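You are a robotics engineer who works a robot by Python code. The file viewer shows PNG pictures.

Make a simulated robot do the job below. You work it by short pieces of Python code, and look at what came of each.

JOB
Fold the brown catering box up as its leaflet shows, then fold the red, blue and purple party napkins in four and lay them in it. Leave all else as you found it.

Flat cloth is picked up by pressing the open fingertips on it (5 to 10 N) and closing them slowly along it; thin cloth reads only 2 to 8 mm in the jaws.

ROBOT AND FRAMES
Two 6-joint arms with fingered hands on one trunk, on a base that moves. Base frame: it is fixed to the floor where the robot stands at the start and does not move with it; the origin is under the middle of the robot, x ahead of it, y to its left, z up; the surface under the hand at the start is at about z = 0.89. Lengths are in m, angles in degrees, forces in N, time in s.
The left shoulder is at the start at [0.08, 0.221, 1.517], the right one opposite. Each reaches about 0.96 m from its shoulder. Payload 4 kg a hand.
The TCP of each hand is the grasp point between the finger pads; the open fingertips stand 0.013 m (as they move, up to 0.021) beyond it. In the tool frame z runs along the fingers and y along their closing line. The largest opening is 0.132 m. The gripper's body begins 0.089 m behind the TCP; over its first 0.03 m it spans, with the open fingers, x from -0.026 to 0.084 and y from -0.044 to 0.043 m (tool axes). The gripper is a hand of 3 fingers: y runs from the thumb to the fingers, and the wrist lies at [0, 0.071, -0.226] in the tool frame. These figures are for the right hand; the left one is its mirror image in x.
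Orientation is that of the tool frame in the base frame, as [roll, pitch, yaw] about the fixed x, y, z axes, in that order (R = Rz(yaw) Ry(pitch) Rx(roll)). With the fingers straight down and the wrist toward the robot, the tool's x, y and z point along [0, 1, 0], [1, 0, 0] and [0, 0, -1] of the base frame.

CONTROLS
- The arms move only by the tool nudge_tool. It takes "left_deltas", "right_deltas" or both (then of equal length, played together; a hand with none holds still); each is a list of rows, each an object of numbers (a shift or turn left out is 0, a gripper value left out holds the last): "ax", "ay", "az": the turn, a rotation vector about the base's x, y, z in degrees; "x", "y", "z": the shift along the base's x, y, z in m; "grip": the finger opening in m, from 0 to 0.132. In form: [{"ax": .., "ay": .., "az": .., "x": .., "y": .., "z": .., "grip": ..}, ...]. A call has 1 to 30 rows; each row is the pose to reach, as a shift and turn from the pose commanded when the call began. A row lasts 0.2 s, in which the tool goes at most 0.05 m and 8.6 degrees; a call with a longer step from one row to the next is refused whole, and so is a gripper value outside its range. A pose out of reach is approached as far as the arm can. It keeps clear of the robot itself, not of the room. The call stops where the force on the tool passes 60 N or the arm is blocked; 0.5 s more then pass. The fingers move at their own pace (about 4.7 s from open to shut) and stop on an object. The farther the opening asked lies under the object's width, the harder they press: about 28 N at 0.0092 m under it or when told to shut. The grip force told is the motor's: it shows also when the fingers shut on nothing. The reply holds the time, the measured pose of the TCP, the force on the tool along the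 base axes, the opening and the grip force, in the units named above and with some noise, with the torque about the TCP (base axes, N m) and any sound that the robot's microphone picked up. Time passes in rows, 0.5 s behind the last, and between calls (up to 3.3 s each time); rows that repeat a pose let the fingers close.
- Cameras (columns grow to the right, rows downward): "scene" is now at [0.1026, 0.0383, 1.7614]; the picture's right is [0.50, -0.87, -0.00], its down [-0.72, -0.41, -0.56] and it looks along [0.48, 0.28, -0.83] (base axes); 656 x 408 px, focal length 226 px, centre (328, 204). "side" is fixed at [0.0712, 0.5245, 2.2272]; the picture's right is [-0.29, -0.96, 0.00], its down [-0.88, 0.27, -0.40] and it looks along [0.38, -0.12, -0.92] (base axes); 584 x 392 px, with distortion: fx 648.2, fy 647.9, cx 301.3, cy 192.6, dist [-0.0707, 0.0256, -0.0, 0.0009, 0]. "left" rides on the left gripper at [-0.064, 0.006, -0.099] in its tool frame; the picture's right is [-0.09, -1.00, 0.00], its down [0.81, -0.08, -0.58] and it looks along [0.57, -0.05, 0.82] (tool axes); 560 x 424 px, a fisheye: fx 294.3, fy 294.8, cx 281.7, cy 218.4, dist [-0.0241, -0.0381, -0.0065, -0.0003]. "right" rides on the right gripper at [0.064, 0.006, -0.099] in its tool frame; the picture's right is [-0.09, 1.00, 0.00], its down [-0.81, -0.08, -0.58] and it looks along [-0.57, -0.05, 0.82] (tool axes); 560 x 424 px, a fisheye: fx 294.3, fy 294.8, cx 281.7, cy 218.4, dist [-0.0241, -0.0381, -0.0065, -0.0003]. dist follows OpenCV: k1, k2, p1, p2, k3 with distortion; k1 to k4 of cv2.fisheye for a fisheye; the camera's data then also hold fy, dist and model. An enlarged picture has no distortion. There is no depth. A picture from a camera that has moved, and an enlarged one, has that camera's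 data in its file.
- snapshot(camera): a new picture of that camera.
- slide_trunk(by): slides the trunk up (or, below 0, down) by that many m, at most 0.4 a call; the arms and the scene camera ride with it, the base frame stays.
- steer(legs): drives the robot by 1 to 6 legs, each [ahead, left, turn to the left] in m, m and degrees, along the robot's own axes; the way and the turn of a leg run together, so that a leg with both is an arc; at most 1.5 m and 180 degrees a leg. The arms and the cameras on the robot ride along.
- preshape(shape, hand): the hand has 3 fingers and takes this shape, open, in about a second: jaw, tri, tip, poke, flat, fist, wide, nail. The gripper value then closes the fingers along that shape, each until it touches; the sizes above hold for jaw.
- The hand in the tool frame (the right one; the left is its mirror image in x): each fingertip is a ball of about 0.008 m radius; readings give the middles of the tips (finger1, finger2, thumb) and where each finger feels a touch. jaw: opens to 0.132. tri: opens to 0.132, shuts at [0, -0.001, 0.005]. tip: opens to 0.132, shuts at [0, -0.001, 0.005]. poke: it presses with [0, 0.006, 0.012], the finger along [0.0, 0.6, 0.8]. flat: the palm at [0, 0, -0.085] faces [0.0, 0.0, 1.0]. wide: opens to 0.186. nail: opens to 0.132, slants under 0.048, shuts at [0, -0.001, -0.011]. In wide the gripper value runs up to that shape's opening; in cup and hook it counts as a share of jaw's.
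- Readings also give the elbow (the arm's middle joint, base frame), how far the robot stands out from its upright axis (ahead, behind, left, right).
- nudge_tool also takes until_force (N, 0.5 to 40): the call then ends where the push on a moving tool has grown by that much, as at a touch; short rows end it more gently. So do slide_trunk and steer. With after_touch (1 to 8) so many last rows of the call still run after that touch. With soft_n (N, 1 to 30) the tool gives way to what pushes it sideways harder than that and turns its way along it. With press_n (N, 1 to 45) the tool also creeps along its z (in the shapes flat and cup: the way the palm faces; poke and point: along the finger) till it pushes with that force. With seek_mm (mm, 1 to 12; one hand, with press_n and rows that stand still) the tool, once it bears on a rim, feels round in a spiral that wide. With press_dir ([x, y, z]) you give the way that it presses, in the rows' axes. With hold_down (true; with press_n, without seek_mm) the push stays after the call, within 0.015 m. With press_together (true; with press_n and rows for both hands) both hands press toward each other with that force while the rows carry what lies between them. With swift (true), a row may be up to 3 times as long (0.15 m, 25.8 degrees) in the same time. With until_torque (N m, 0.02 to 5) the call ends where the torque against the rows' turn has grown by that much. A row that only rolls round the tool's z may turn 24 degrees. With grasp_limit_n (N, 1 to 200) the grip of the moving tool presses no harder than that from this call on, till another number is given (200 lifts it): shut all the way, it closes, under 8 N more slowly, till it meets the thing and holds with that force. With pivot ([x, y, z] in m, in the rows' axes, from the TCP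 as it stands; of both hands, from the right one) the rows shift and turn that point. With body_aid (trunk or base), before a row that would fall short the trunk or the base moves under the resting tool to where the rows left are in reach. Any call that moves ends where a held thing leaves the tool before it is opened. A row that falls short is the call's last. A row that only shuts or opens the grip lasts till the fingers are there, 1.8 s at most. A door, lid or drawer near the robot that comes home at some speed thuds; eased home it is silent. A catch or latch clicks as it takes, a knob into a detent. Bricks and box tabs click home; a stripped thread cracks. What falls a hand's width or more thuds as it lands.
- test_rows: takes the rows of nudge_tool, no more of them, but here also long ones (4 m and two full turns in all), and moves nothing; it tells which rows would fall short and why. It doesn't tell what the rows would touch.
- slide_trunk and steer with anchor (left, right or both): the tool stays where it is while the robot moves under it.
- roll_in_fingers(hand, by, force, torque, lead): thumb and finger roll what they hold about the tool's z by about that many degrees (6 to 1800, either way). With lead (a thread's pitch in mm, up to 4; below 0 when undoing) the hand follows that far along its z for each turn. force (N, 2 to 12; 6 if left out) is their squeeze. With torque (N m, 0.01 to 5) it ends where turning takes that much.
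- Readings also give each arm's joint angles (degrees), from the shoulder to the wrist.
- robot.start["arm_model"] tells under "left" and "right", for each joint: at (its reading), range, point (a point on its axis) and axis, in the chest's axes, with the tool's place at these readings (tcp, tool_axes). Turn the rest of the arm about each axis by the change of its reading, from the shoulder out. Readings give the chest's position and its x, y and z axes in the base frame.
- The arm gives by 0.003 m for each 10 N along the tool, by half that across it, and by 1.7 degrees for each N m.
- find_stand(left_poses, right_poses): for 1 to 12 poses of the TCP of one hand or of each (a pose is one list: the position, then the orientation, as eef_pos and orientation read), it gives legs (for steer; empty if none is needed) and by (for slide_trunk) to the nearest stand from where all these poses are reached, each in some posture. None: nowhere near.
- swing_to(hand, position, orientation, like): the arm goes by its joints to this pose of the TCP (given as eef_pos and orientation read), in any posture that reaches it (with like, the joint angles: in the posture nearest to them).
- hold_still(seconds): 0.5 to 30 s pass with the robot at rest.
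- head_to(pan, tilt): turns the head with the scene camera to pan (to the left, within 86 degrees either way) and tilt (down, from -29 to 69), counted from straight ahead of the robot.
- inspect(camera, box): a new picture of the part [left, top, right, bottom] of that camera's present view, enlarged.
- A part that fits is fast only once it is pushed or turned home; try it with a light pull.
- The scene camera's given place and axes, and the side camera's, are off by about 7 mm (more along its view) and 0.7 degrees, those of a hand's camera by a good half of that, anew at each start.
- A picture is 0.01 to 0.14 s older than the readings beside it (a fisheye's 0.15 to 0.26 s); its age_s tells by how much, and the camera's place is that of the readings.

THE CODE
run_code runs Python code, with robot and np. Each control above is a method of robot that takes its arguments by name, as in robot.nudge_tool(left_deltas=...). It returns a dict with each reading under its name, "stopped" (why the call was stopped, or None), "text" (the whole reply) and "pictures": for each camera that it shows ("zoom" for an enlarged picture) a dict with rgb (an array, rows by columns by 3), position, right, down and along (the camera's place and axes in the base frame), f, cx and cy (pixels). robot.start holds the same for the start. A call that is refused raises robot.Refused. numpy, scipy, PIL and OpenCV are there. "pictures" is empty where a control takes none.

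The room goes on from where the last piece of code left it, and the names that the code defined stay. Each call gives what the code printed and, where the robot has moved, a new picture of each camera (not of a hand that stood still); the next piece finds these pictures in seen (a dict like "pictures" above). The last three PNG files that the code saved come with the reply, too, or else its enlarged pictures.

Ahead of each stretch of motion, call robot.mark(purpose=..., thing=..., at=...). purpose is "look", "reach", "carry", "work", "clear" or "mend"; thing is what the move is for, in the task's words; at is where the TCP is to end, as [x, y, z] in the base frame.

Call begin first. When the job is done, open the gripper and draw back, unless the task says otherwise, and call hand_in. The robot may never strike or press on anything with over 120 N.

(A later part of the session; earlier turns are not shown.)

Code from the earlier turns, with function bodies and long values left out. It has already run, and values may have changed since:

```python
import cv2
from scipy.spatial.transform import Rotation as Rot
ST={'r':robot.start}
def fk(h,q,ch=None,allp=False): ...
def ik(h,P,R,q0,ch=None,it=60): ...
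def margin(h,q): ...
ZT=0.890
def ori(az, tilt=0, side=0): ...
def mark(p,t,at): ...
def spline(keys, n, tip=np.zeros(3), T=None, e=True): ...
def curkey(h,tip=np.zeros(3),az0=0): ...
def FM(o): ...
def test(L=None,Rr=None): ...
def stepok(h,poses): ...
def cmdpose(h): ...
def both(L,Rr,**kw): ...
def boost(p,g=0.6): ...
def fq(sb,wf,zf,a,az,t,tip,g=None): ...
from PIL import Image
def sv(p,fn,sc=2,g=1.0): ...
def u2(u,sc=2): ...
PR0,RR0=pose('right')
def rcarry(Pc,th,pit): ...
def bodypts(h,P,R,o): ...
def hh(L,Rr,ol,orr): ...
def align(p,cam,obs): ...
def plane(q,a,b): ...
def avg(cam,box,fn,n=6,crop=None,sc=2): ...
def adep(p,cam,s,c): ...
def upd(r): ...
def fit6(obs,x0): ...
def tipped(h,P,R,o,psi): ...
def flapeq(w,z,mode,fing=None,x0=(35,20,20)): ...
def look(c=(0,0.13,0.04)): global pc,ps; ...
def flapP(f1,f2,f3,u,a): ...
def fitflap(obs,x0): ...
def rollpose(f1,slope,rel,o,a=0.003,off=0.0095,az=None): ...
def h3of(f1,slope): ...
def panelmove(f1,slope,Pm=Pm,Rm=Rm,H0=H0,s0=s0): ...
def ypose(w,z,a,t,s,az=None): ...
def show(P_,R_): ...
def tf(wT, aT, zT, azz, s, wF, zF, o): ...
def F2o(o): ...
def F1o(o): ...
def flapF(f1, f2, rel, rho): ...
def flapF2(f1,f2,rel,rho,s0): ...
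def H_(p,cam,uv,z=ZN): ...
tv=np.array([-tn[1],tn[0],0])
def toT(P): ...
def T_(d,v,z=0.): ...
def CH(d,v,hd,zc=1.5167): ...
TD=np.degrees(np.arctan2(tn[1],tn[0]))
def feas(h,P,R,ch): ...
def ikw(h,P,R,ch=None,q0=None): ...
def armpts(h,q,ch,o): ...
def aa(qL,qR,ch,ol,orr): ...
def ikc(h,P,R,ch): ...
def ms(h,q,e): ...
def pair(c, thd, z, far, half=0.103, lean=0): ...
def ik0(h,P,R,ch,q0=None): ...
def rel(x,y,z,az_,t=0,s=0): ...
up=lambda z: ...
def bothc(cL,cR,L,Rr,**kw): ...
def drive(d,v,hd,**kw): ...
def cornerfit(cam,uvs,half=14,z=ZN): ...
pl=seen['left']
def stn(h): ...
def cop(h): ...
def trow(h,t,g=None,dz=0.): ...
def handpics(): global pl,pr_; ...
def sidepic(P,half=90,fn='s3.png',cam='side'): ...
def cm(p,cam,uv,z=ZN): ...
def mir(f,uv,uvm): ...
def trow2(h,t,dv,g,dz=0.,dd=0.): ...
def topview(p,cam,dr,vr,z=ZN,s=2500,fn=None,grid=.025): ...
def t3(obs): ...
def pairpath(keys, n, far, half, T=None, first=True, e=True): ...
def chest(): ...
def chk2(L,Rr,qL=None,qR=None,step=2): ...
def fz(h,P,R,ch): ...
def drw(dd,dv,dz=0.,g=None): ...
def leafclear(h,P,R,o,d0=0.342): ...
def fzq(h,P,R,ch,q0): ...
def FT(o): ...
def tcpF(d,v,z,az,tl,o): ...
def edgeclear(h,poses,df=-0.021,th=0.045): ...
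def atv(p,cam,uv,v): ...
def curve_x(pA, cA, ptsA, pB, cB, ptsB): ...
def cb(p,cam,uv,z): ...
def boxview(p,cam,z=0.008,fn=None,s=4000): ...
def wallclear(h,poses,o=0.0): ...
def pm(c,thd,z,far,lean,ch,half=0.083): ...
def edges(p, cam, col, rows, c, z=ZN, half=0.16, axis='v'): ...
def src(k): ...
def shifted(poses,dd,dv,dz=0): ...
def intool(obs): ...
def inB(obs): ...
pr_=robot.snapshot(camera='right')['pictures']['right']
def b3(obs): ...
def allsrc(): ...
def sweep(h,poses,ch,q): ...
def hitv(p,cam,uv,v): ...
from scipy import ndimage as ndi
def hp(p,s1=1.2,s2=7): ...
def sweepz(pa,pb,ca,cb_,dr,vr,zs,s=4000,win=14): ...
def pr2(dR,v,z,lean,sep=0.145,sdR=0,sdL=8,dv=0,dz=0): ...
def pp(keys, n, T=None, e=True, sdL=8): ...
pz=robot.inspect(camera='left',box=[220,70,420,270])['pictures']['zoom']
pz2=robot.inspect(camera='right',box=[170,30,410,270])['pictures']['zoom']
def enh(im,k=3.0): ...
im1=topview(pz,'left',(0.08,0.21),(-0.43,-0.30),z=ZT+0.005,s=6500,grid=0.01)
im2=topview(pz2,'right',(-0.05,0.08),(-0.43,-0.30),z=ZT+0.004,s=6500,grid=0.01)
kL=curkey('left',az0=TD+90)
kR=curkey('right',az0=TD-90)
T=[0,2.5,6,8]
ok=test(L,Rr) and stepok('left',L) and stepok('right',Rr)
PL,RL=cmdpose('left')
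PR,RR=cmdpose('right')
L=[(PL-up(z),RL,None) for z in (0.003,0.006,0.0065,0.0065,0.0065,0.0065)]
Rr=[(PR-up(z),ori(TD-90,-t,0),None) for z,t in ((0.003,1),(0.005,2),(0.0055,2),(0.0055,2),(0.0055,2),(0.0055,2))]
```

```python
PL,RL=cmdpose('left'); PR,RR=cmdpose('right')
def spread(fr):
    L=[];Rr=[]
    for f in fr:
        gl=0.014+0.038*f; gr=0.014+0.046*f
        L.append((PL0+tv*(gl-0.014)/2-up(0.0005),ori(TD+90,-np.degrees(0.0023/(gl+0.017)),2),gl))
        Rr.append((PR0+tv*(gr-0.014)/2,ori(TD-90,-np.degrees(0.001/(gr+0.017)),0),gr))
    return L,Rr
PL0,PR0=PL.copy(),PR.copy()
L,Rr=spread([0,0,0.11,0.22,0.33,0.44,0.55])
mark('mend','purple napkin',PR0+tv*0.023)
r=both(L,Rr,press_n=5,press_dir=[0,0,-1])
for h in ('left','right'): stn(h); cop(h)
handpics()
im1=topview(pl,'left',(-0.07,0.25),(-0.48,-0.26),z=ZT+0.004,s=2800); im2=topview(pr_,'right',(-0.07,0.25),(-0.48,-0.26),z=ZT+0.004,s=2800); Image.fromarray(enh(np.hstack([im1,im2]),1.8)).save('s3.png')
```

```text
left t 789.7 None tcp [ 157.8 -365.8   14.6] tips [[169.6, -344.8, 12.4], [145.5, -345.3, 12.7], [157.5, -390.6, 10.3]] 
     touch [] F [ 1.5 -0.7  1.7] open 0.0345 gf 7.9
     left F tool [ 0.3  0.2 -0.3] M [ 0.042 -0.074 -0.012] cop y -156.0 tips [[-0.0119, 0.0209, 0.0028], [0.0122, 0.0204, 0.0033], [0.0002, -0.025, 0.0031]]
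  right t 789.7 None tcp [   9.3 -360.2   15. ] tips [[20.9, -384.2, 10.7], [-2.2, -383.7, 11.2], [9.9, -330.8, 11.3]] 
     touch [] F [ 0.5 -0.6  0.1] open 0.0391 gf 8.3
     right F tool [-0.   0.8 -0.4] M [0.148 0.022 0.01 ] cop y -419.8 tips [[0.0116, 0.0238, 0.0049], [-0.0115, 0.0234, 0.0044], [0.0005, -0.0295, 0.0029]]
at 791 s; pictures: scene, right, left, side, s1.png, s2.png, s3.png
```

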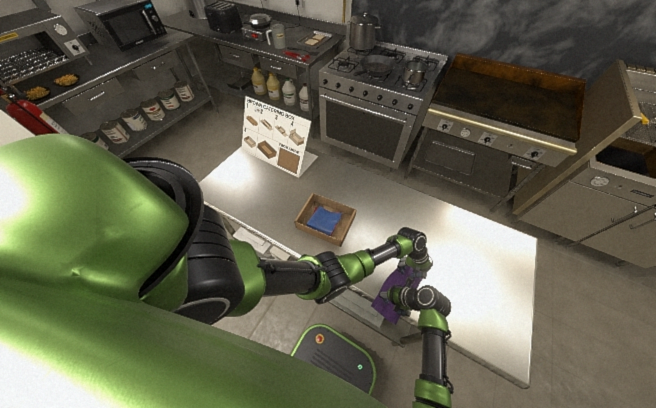

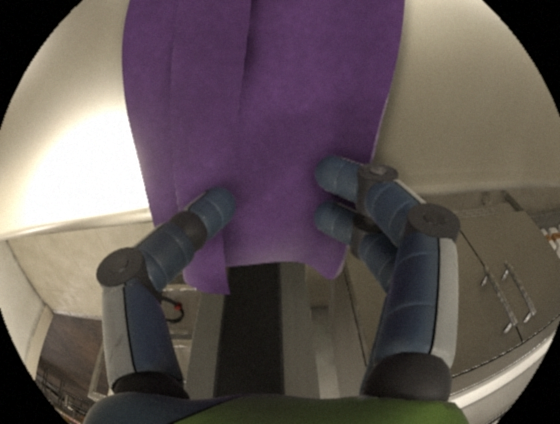

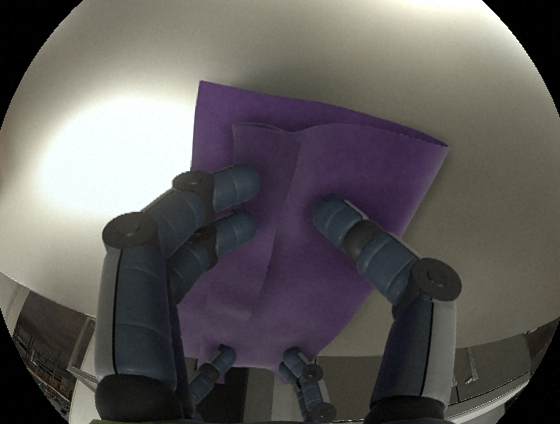

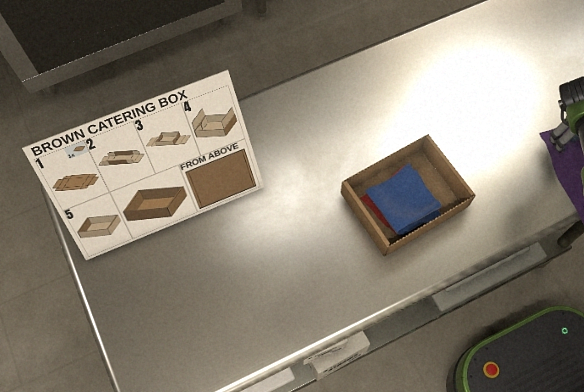

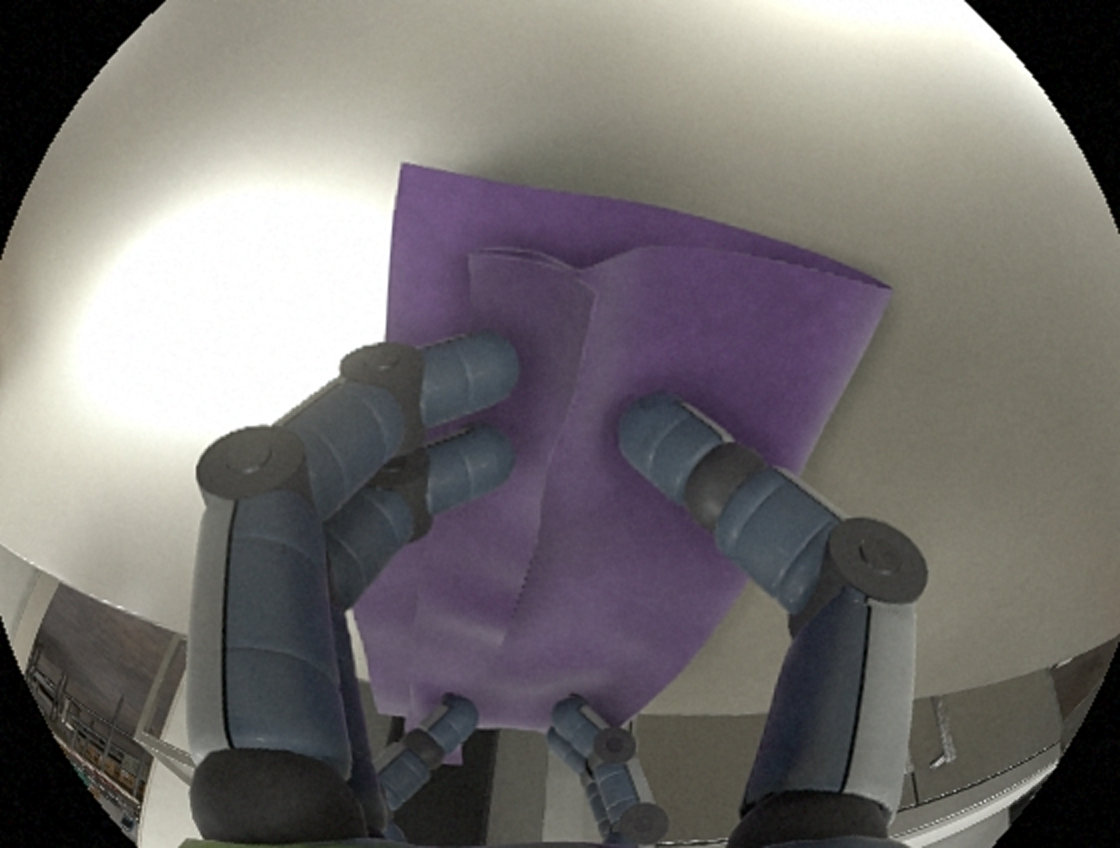

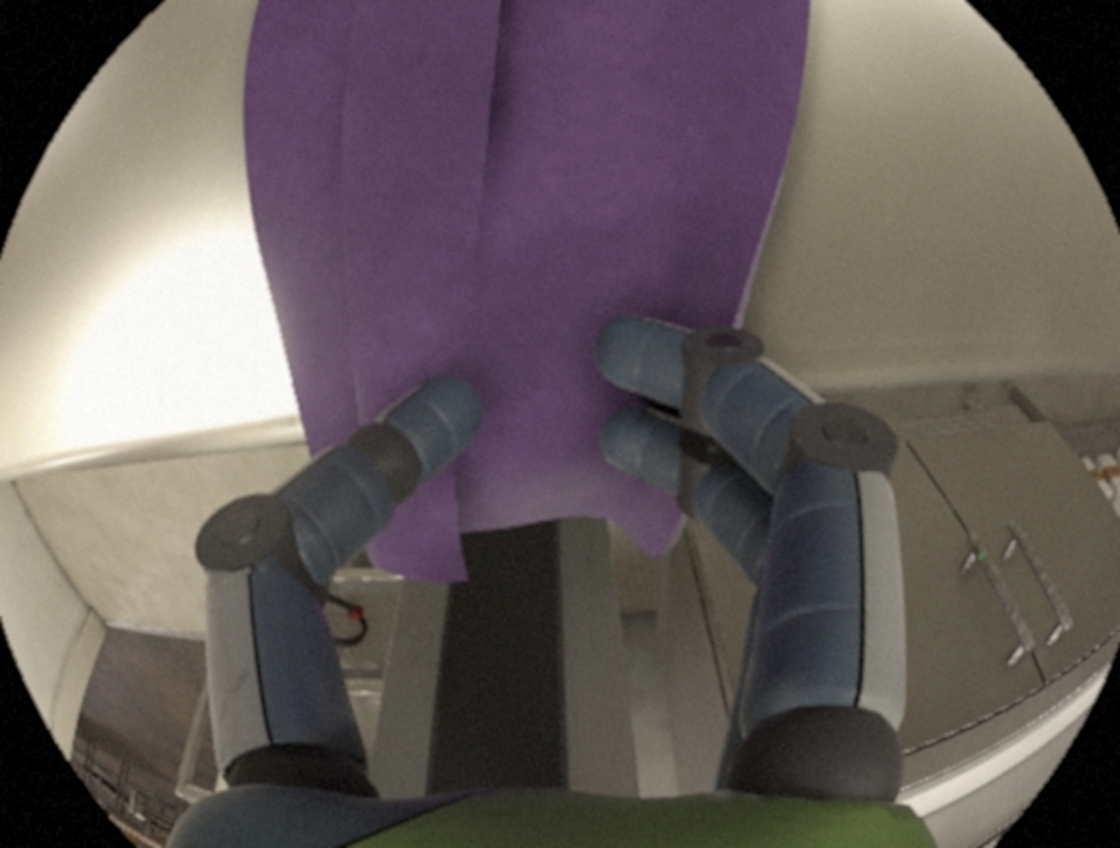

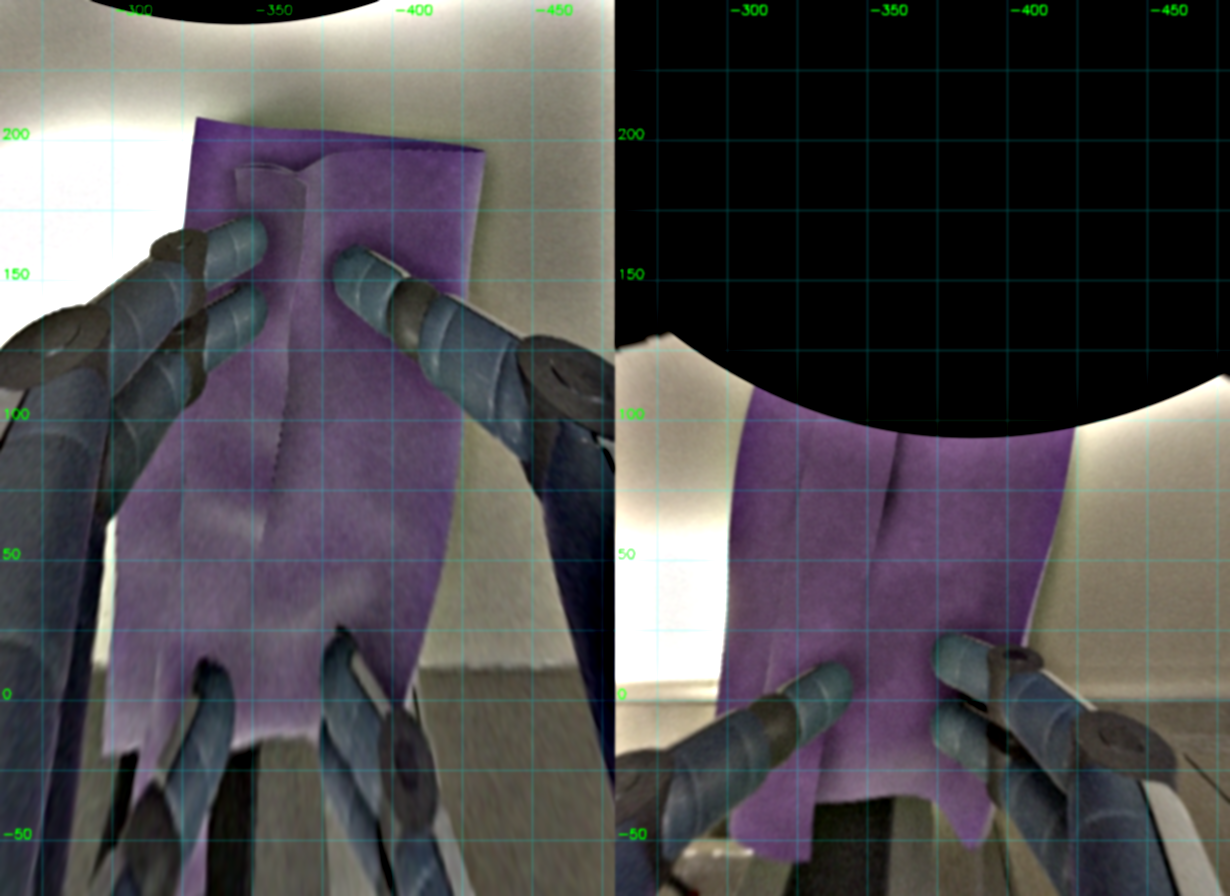

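```python
qL=np.array(ST['r']['left_joint angles'],float); qR=np.array(ST['r']['right_joint angles'],float); ch=chest()
def ikpath(h,P,R,q0,n=8):
    P0,R0=fk(h,q0,None,True)[:2]; q=q0
    rvv=Rot.from_matrix(R@R0.T).as_rotvec()
    for i in range(1,n+1):
        q,e=ik(h,P0+(P-P0)*i/n,Rot.from_rotvec(rvv*i/n).as_matrix()@R0,q)
    return q,e
res=[]
for azR in (-90,-110,-130,-150,-180):
  for tR in (0,10,20):
    for sR in (-15,0,15):
      q2,e2=ikpath('right',T_(0.07,-0.398,0.015),ori(TD+azR,tR,sR),qR)
      if e2>1e-3 or margin('right',q2)<5: continue
      for azL,tL in ((82,25),(82,35),(82,42)):
        q1,e1=ikpath('left',T_(0.08,-0.357,0.018),ori(TD+azL,tL,0),qL)
        if e1>1e-3: continue
        res.append((aa(q1,q2,ch,0.0,0.0),azR,tR,sR,azL,tL,round(margin('right',q2)),round(margin('left',q1)),round(q1[3])))
res.sort(key=lambda x:-x[0][0])
for x in res[:30]: print(x)
```

```text
((10, 'th0.0', 'th0.4'), -150, 20, -15, 82, 42, 50, 35, 50)
((9, 'th0.0', 'th0.6'), -150, 0, -15, 82, 42, 28, 35, 50)
((9, 'th0.2', 'th0.6'), -150, 10, -15, 82, 42, 42, 35, 50)
((8, 'th0.4', 'th0.8'), -150, 0, -15, 82, 35, 28, 39, 58)
((8, 'th0.6', 'th1.0'), -150, 10, -15, 82, 35, 42, 39, 58)
((8, 'th0.8', 'th1.0'), -150, 20, -15, 82, 35, 50, 39, 58)
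((6, 'th0.8', 'th1.0'), -150, 0, -15, 82, 25, 28, 44, 66)
((6, 'th0.6', 'th1.2'), -150, 0, 0, 82, 42, 18, 35, 50)
((6, 'th1.0', 'th1.4'), -150, 20, 0, 82, 42, 45, 35, 50)
((5, 'th1.0', 'th1.2'), -150, 10, -15, 82, 25, 42, 44, 66)
((5, 'th1.0', 'th1.4'), -150, 10, 0, 82, 42, 30, 35, 50)
((5, 'th1.0', 'th1.0'), -150, 20, -15, 82, 25, 50, 44, 66)
((4, 'th0.6', 'th1.0'), -130, 20, -15, 82, 42, 46, 35, 50)
((4, 'th1.0', 'th1.4'), -150, 0, 0, 82, 35, 18, 39, 58)
((3, 'th0.8', 'th1.2'), -130, 10, -15, 82, 42, 47, 35, 50)
((3, 'th2.0', 'th2.2'), -150, 10, 0, 82, 35, 30, 39, 58)
((2, 'th1.0', 'th1.2'), -90, 20, 15, 82, 42, 35, 35, 50)
((2, 'th1.0', 'th1.2'), -130, 20, -15, 82, 35, 46, 39, 58)
((2, 'th1.0', 'th1.2'), -150, 0, 0, 82, 25, 18, 44, 66)
((2, 'th1.8', 'th2.0'), -150, 20, 0, 82, 35, 45, 39, 58)
((1, 'th0.6', 'th1.2'), -130, 0, -15, 82, 42, 46, 35, 50)
((1, 'th1.0', 'th1.2'), -130, 10, -15, 82, 35, 47, 39, 58)
((0, 'th0.6', 'th1.2'), -130, 0, -15, 82, 35, 46, 39, 58)
((0, 'th1.6', 'th2.0'), -130, 20, 0, 82, 42, 50, 35, 50)
((-1, 'th1.0', 'th1.2'), -90, 20, 15, 82, 35, 35, 39, 58)
((-1, 'th1.0', 'th1.4'), -110, 20, -15, 82, 42, 29, 35, 50)
((-2, 'th1.0', 'th1.4'), -90, 10, 15, 82, 42, 40, 35, 50)
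((-2, 'th0.8', 'th1.2'), -130, 0, -15, 82, 25, 46, 44, 66)
((-2, 'th1.4', 'th1.4'), -130, 20, -15, 82, 25, 46, 44, 66)
((-3, 'th0.8', 'th1.4'), -90, 0, 15, 82, 42, 45, 35, 50)
at 791 s; pictures: none, as the robot has not moved
```

```python
pz=robot.inspect(camera='left',box=[170,230,340,400])['pictures']['zoom']
pz2=robot.inspect(camera='right',box=[110,0,340,230])['pictures']['zoom']
pz3=robot.inspect(camera='left',box=[190,70,370,250])['pictures']['zoom']
for p,fn in ((pz,'s1.png'),(pz2,'s2.png'),(pz3,'s3.png')):
    Image.fromarray(enh(cv2.resize(boost(p,0.6),None,fx=2,fy=2,interpolation=cv2.INTER_CUBIC),2.0)).save(fn)
```

```text
at 791 s; pictures: s1.png, s2.png, s3.png
```

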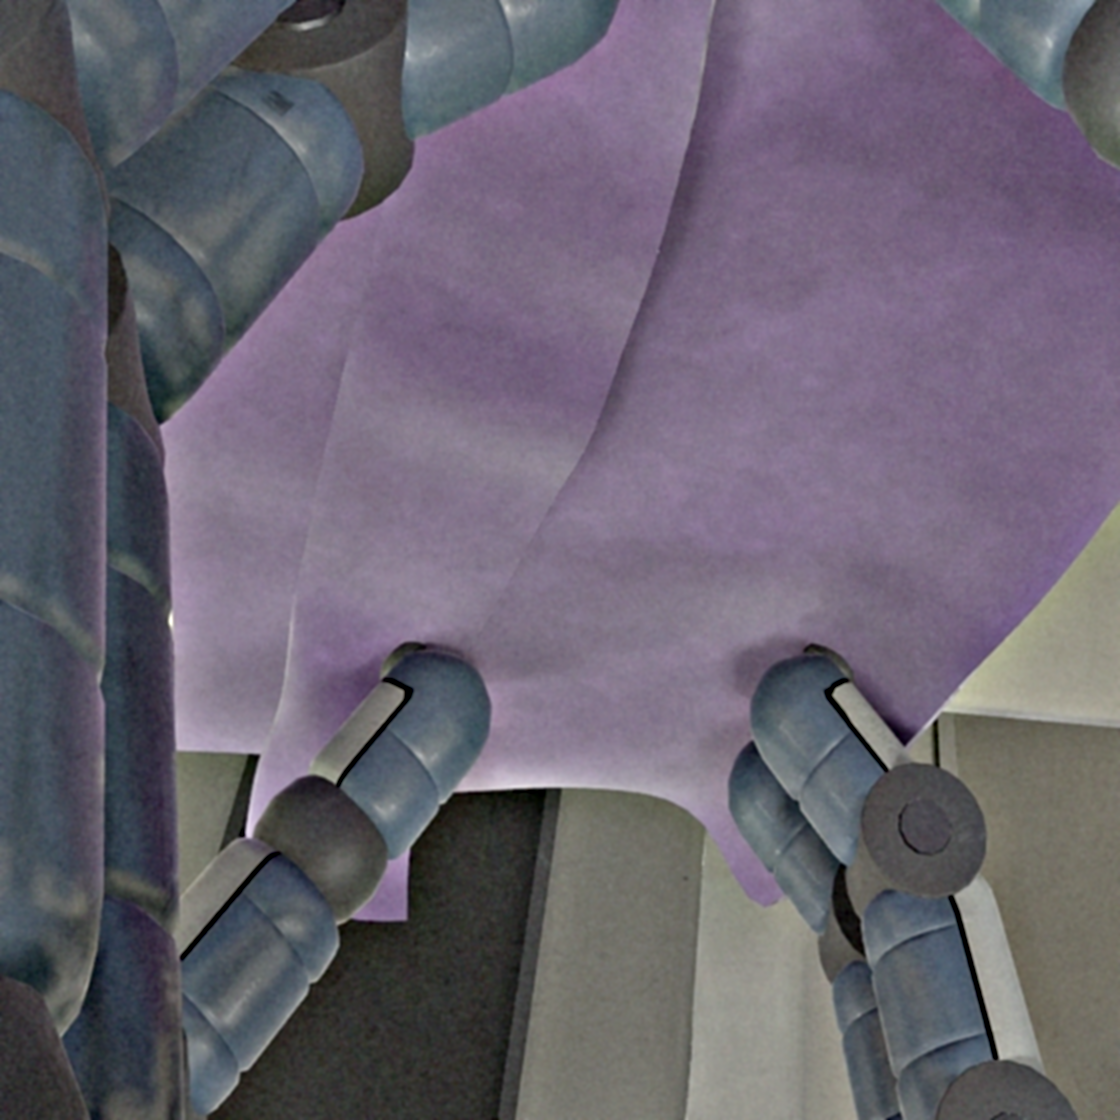

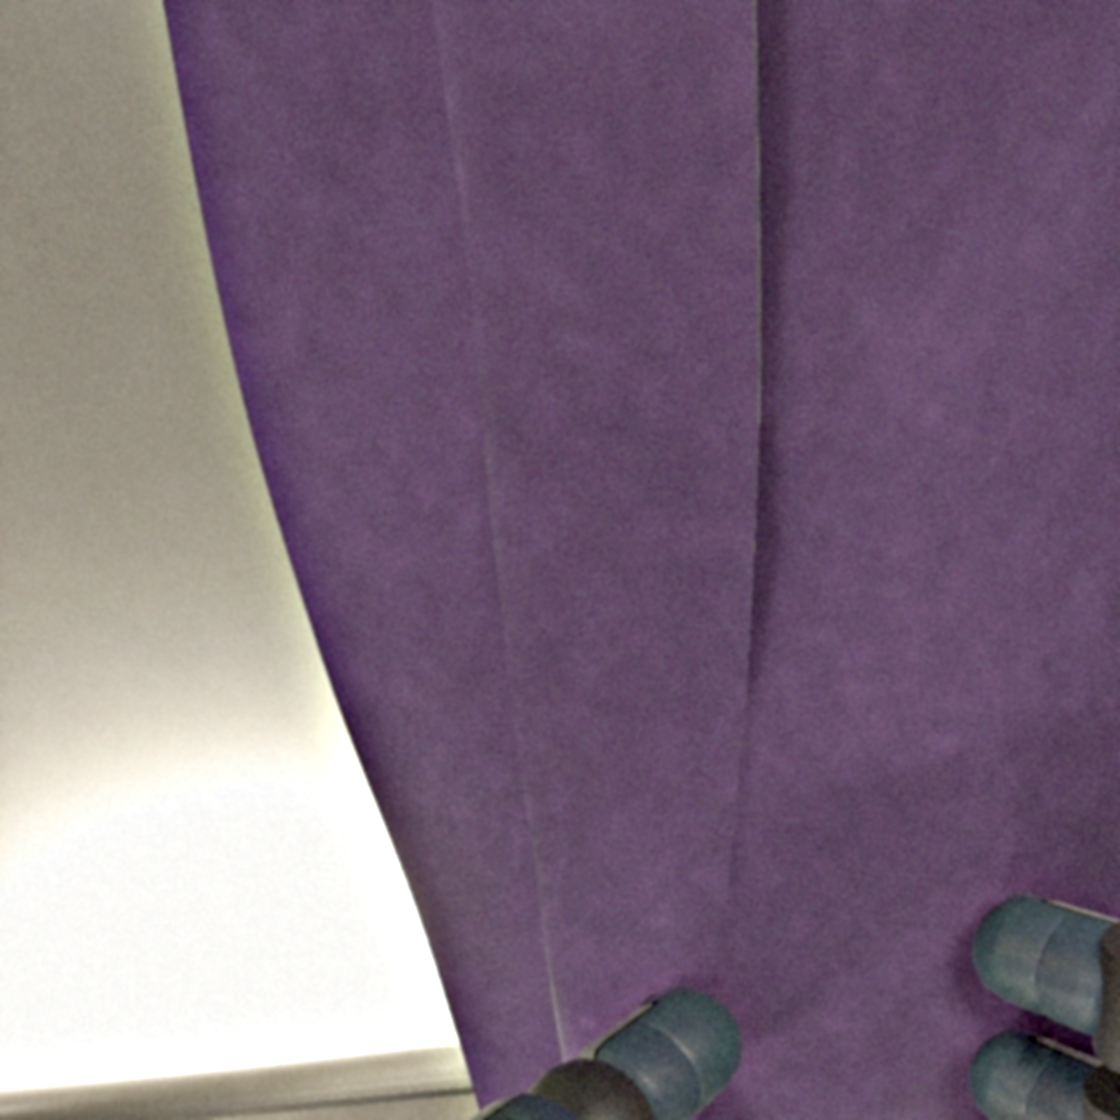

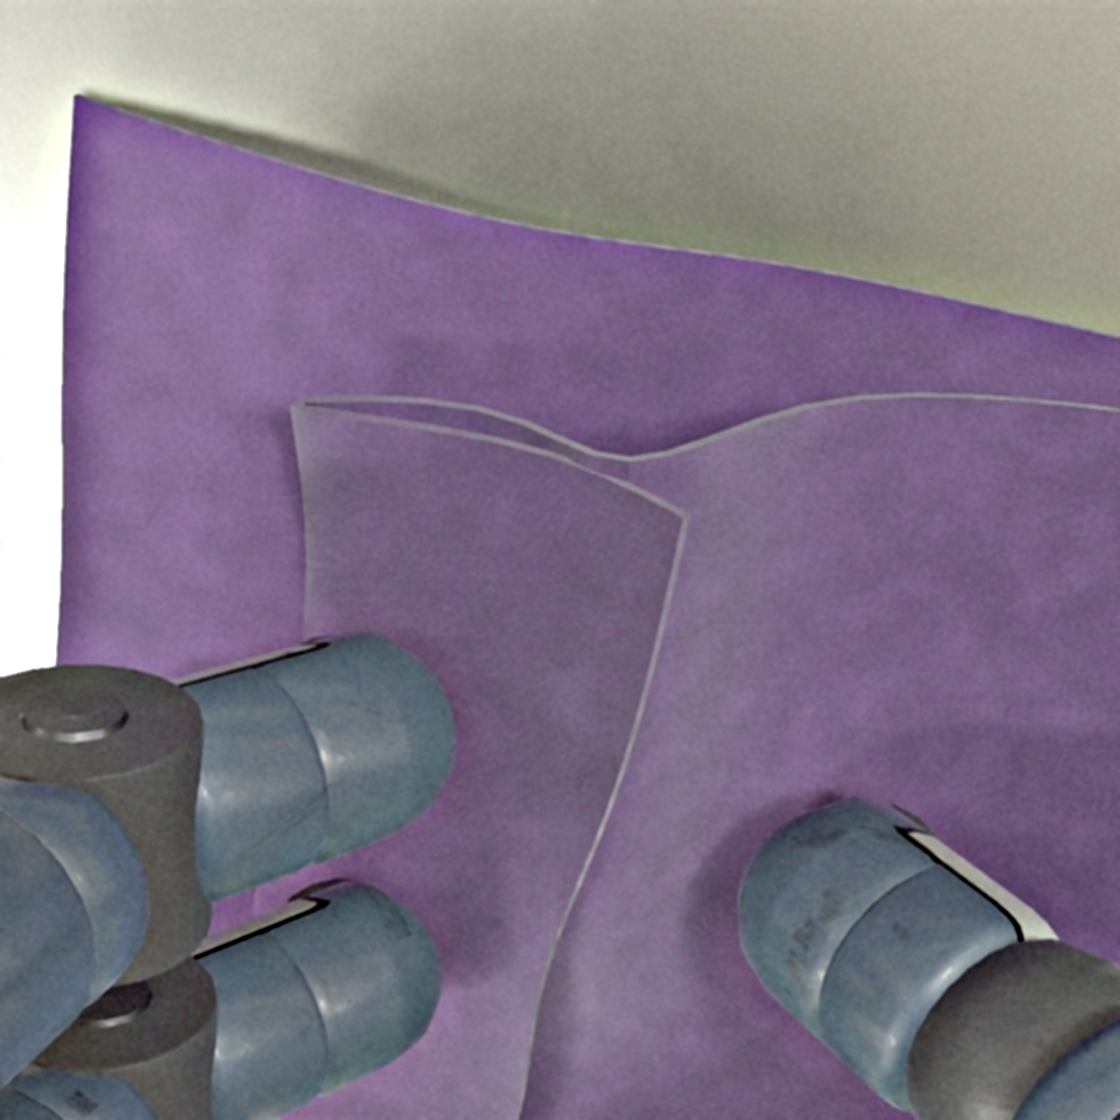

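```python
ps=sidepic(T_(0.15,-0.35,0.01),half=40,fn='s1.png',cam='side')
pC=sidepic(T_(0.14,-0.36,0.01),half=26,fn='s2.png',cam='scene')
print(toT(np.array(pz3['position'])),toT(np.array(pz2['position'])))
for uv in ((685,515),(630,458),(293,408),(620,780),(558,940),(530,1080)):
    print(uv,[cm(pz3,'left',uv,ZT+z).tolist() for z in (0.004,0.01,0.016)])
for uv in ((712,10),(660,250),(620,370),(590,440),(520,560)):
    print(uv,[cm(pz,'left',uv,ZT+z).tolist() for z in (0.004,0.01,0.016)])
for uv in ((756,10),(762,300),(754,550),(745,750),(732,900)):
    print(uv,[cm(pz2,'right',uv,ZT+z).tolist() for z in (0.004,0.01,0.016)])
```

```text
[ 0.2257 -0.3658  0.1118] [ 0.0718 -0.3636  0.1134]
(685, 515) [[185.2, -371.6], [187.6, -371.2], [190.0, -370.9]]
(630, 458) [[188.9, -367.2], [191.1, -367.0], [193.3, -366.9]]
(293, 408) [[189.9, -343.3], [192.0, -344.5], [194.2, -345.6]]
(620, 780) [[162.5, -369.3], [166.1, -369.1], [169.7, -368.9]]
(558, 940) [[145.7, -365.7], [150.3, -365.7], [154.8, -365.7]]
(530, 1080) [[129.1, -364.5], [134.5, -364.5], [140.0, -364.6]]
(712, 10) [[138.1, -364.5], [143.0, -364.6], [148.0, -364.6]]
(660, 250) [[103.9, -361.5], [110.7, -361.7], [117.5, -361.9]]
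(620, 370) [[82.6, -358.1], [90.6, -358.4], [98.6, -358.8]]
(590, 440) [[68.4, -354.9], [77.2, -355.5], [85.9, -356.0]]
(520, 560) [[40.2, -346.4], [50.5, -347.4], [60.8, -348.4]]
(756, 10) [[112.7, -363.2], [110.9, -363.5], [109.1, -363.7]]
(762, 300) [[93.3, -360.5], [92.5, -360.9], [91.7, -361.2]]
(754, 550) [[71.6, -355.9], [71.9, -356.5], [72.1, -357.1]]
(745, 750) [[49.2, -350.8], [50.6, -351.7], [52.0, -352.5]]
(732, 900) [[28.2, -345.1], [30.7, -346.3], [33.1, -347.4]]
at 791 s; pictures: s1.png, s2.png
```

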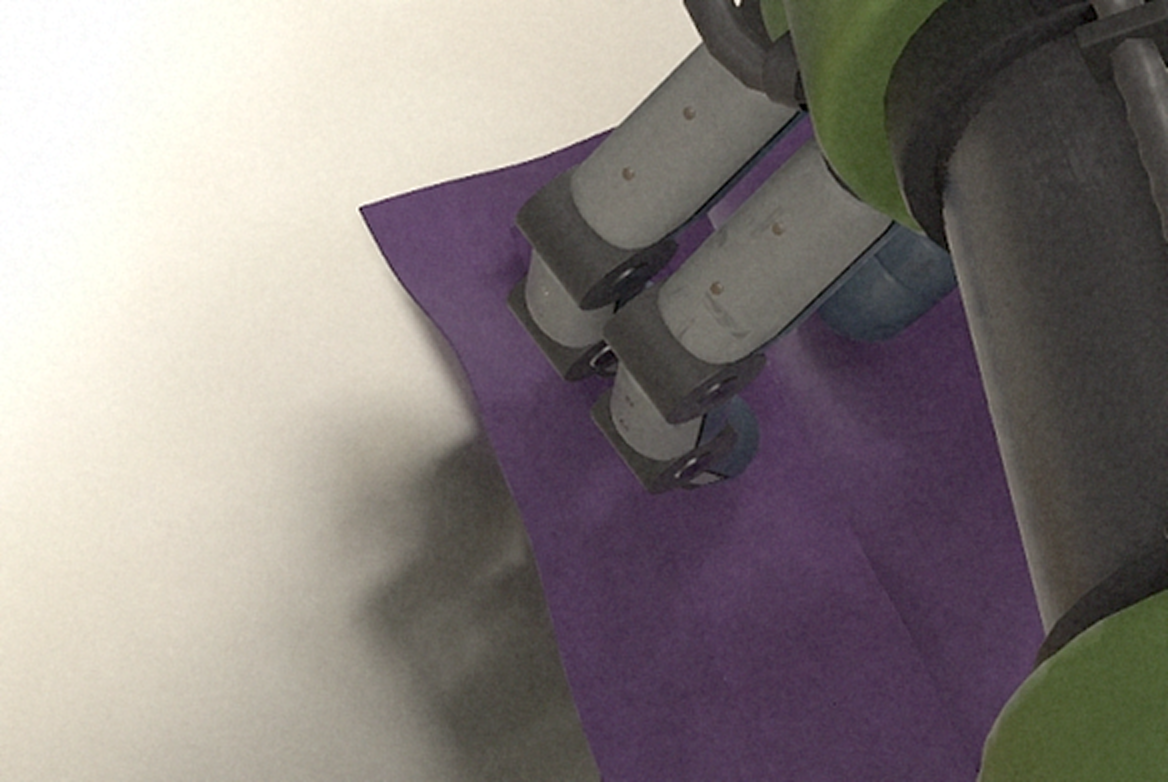

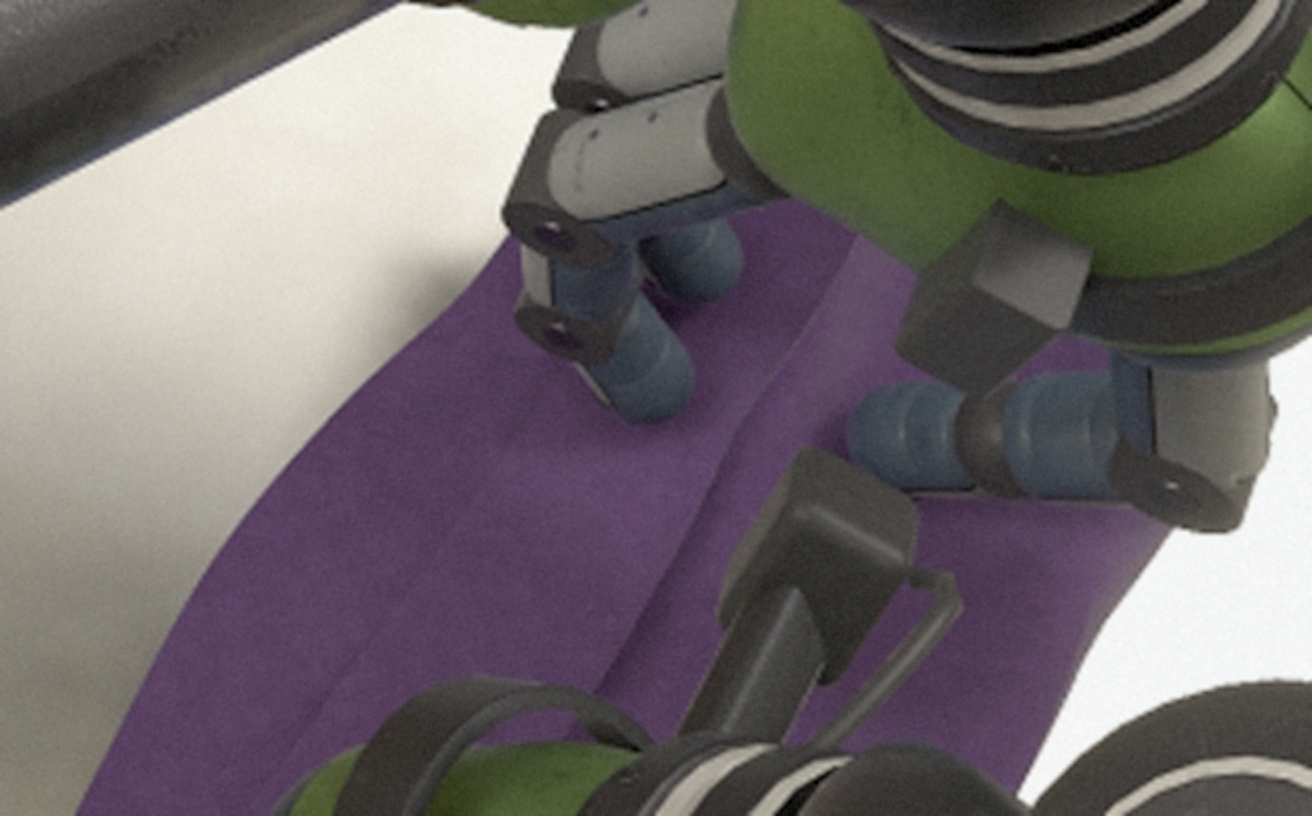

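```python
for uv in ((848,528),(875,578),(905,630),(940,690),(710,212)):
    print(uv,[cm(ps,'side',uv,ZT+z).tolist() for z in (0.0,0.004,0.008,0.012,0.016)])
for uv in ((858,235),(790,350),(738,428),(690,530),(598,690)):
    print(uv,[cm(pC,'scene',uv,ZT+z).tolist() for z in (0.0,0.004,0.01,0.016)])
# check of the side camera on the lower hem (z about 1 mm)
for uv in ((360,208),(470,385),(530,540),(598,775)):
    print(uv,cm(ps,'side',uv,ZT+0.001))
for uv in ((75,97),(62,500)): print(cm(pz3,'left',uv,ZT+0.001))
for uv in ((165,5),(235,380),(330,680)): print(cm(pz2,'right',uv,ZT+0.001))
```

```text
(848, 528) [[123.6, -365.5], [122.6, -362.9], [121.6, -360.3], [120.6, -357.6], [119.6, -355.0]]
(875, 578) [[114.2, -364.1], [113.3, -361.5], [112.3, -358.9], [111.3, -356.3], [110.3, -353.7]]
(905, 630) [[104.4, -362.9], [103.4, -360.3], [102.5, -357.7], [101.5, -355.1], [100.5, -352.5]]
(940, 690) [[93.0, -361.6], [92.1, -359.0], [91.2, -356.4], [90.2, -353.8], [89.3, -351.2]]
(710, 212) [[181.9, -379.3], [180.7, -376.7], [179.5, -374.0], [178.3, -371.4], [177.1, -368.7]]
(858, 235) [[190.6, -372.4], [188.7, -371.8], [185.8, -370.9], [183.0, -370.0]]
(790, 350) [[166.3, -369.0], [164.5, -368.4], [161.8, -367.5], [159.1, -366.7]]
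(738, 428) [[149.7, -365.9], [147.9, -365.3], [145.3, -364.5], [142.7, -363.6]]
(690, 530) [[129.9, -364.7], [128.2, -364.1], [125.7, -363.3], [123.3, -362.5]]
(598, 690) [[98.3, -360.6], [96.8, -360.0], [94.5, -359.2], [92.2, -358.4]]
(360, 208) [ 207.3 -327. ]
(470, 385) [ 171.9 -324.5]
(530, 540) [ 144. -317.]
(598, 775) [ 104.1 -302.5]
[ 207.6 -328.8]
[ 180.  -325.1]
[ 118.3 -309.2]
[  92.3 -301.8]
[  62.3 -298.4]
at 791 s; pictures: none, as the robot has not moved
```

```python
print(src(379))
kL=curkey('left',az0=TD+90); kR=curkey('right',az0=TD-90); T=[0,3,7,9]
L=spline([kL,(T_(0.158,-0.368,0.036),TD+89,-3,2,0.034),(T_(0.161,-0.412,0.036),TD+84,-3,2,0.026),(T_(0.1615,-0.4195,0.024),TD+83,-3,2,0.022)],9,T=T,e=False)
Rr=spline([kR,(T_(0.009,-0.361,0.033),TD-91,0,0,0.038),(T_(0.010,-0.392,0.034),TD-98,3,0,0.026),(T_(0.010,-0.398,0.024),TD-99,3,0,0.022)],9,T=T,e=False)
ok=test(L,Rr) and stepok('left',L) and stepok('right',Rr); chk2(L,Rr,step=1)
if ok:
    mark('mend','purple napkin',Rr[-1][0])
    r=both(L,Rr); stn('left'); stn('right'); handpics()
    BASE={h:(np.array(r[h+'_ft_force']),np.array(r[h+'_moment'])) for h in ('left','right')}
    im1=topview(pl,'left',(-0.07,0.25),(-0.48,-0.26),z=ZT+0.003,s=2800); im2=topview(pr_,'right',(-0.07,0.25),(-0.48,-0.26),z=ZT+0.003,s=2800); Image.fromarray(enh(np.hstack([im1,im2]),1.8)).save('s3.png')
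```

```text
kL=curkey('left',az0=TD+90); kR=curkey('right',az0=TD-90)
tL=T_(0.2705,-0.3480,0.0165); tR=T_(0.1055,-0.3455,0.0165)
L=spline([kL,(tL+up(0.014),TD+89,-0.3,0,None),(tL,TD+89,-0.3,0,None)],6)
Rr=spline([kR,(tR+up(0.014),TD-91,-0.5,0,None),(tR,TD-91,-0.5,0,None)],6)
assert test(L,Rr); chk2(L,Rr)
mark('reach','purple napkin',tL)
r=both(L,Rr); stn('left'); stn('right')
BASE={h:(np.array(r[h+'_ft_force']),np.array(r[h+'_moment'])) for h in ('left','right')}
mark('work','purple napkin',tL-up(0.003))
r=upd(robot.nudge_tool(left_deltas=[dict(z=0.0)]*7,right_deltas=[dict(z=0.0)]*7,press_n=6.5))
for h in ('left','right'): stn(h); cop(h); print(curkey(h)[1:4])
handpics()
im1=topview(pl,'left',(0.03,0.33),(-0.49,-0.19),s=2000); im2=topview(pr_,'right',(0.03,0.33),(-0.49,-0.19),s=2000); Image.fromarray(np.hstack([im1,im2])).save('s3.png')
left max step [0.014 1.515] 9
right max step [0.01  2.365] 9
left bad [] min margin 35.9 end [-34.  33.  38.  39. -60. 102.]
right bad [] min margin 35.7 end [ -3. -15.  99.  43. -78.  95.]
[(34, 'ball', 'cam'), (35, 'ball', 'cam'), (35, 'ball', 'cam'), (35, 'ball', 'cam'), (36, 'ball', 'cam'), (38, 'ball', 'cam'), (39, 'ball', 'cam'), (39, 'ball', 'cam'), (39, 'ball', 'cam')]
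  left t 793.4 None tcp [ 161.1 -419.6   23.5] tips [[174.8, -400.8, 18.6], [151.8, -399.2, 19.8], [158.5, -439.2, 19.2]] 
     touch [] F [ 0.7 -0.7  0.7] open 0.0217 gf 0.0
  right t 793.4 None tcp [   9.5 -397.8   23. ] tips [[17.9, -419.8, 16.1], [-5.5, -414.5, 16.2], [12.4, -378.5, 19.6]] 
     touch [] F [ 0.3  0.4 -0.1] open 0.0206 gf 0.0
at 793 s; pictures: scene, right, left, side, s1.png, s2.png, s3.png
```

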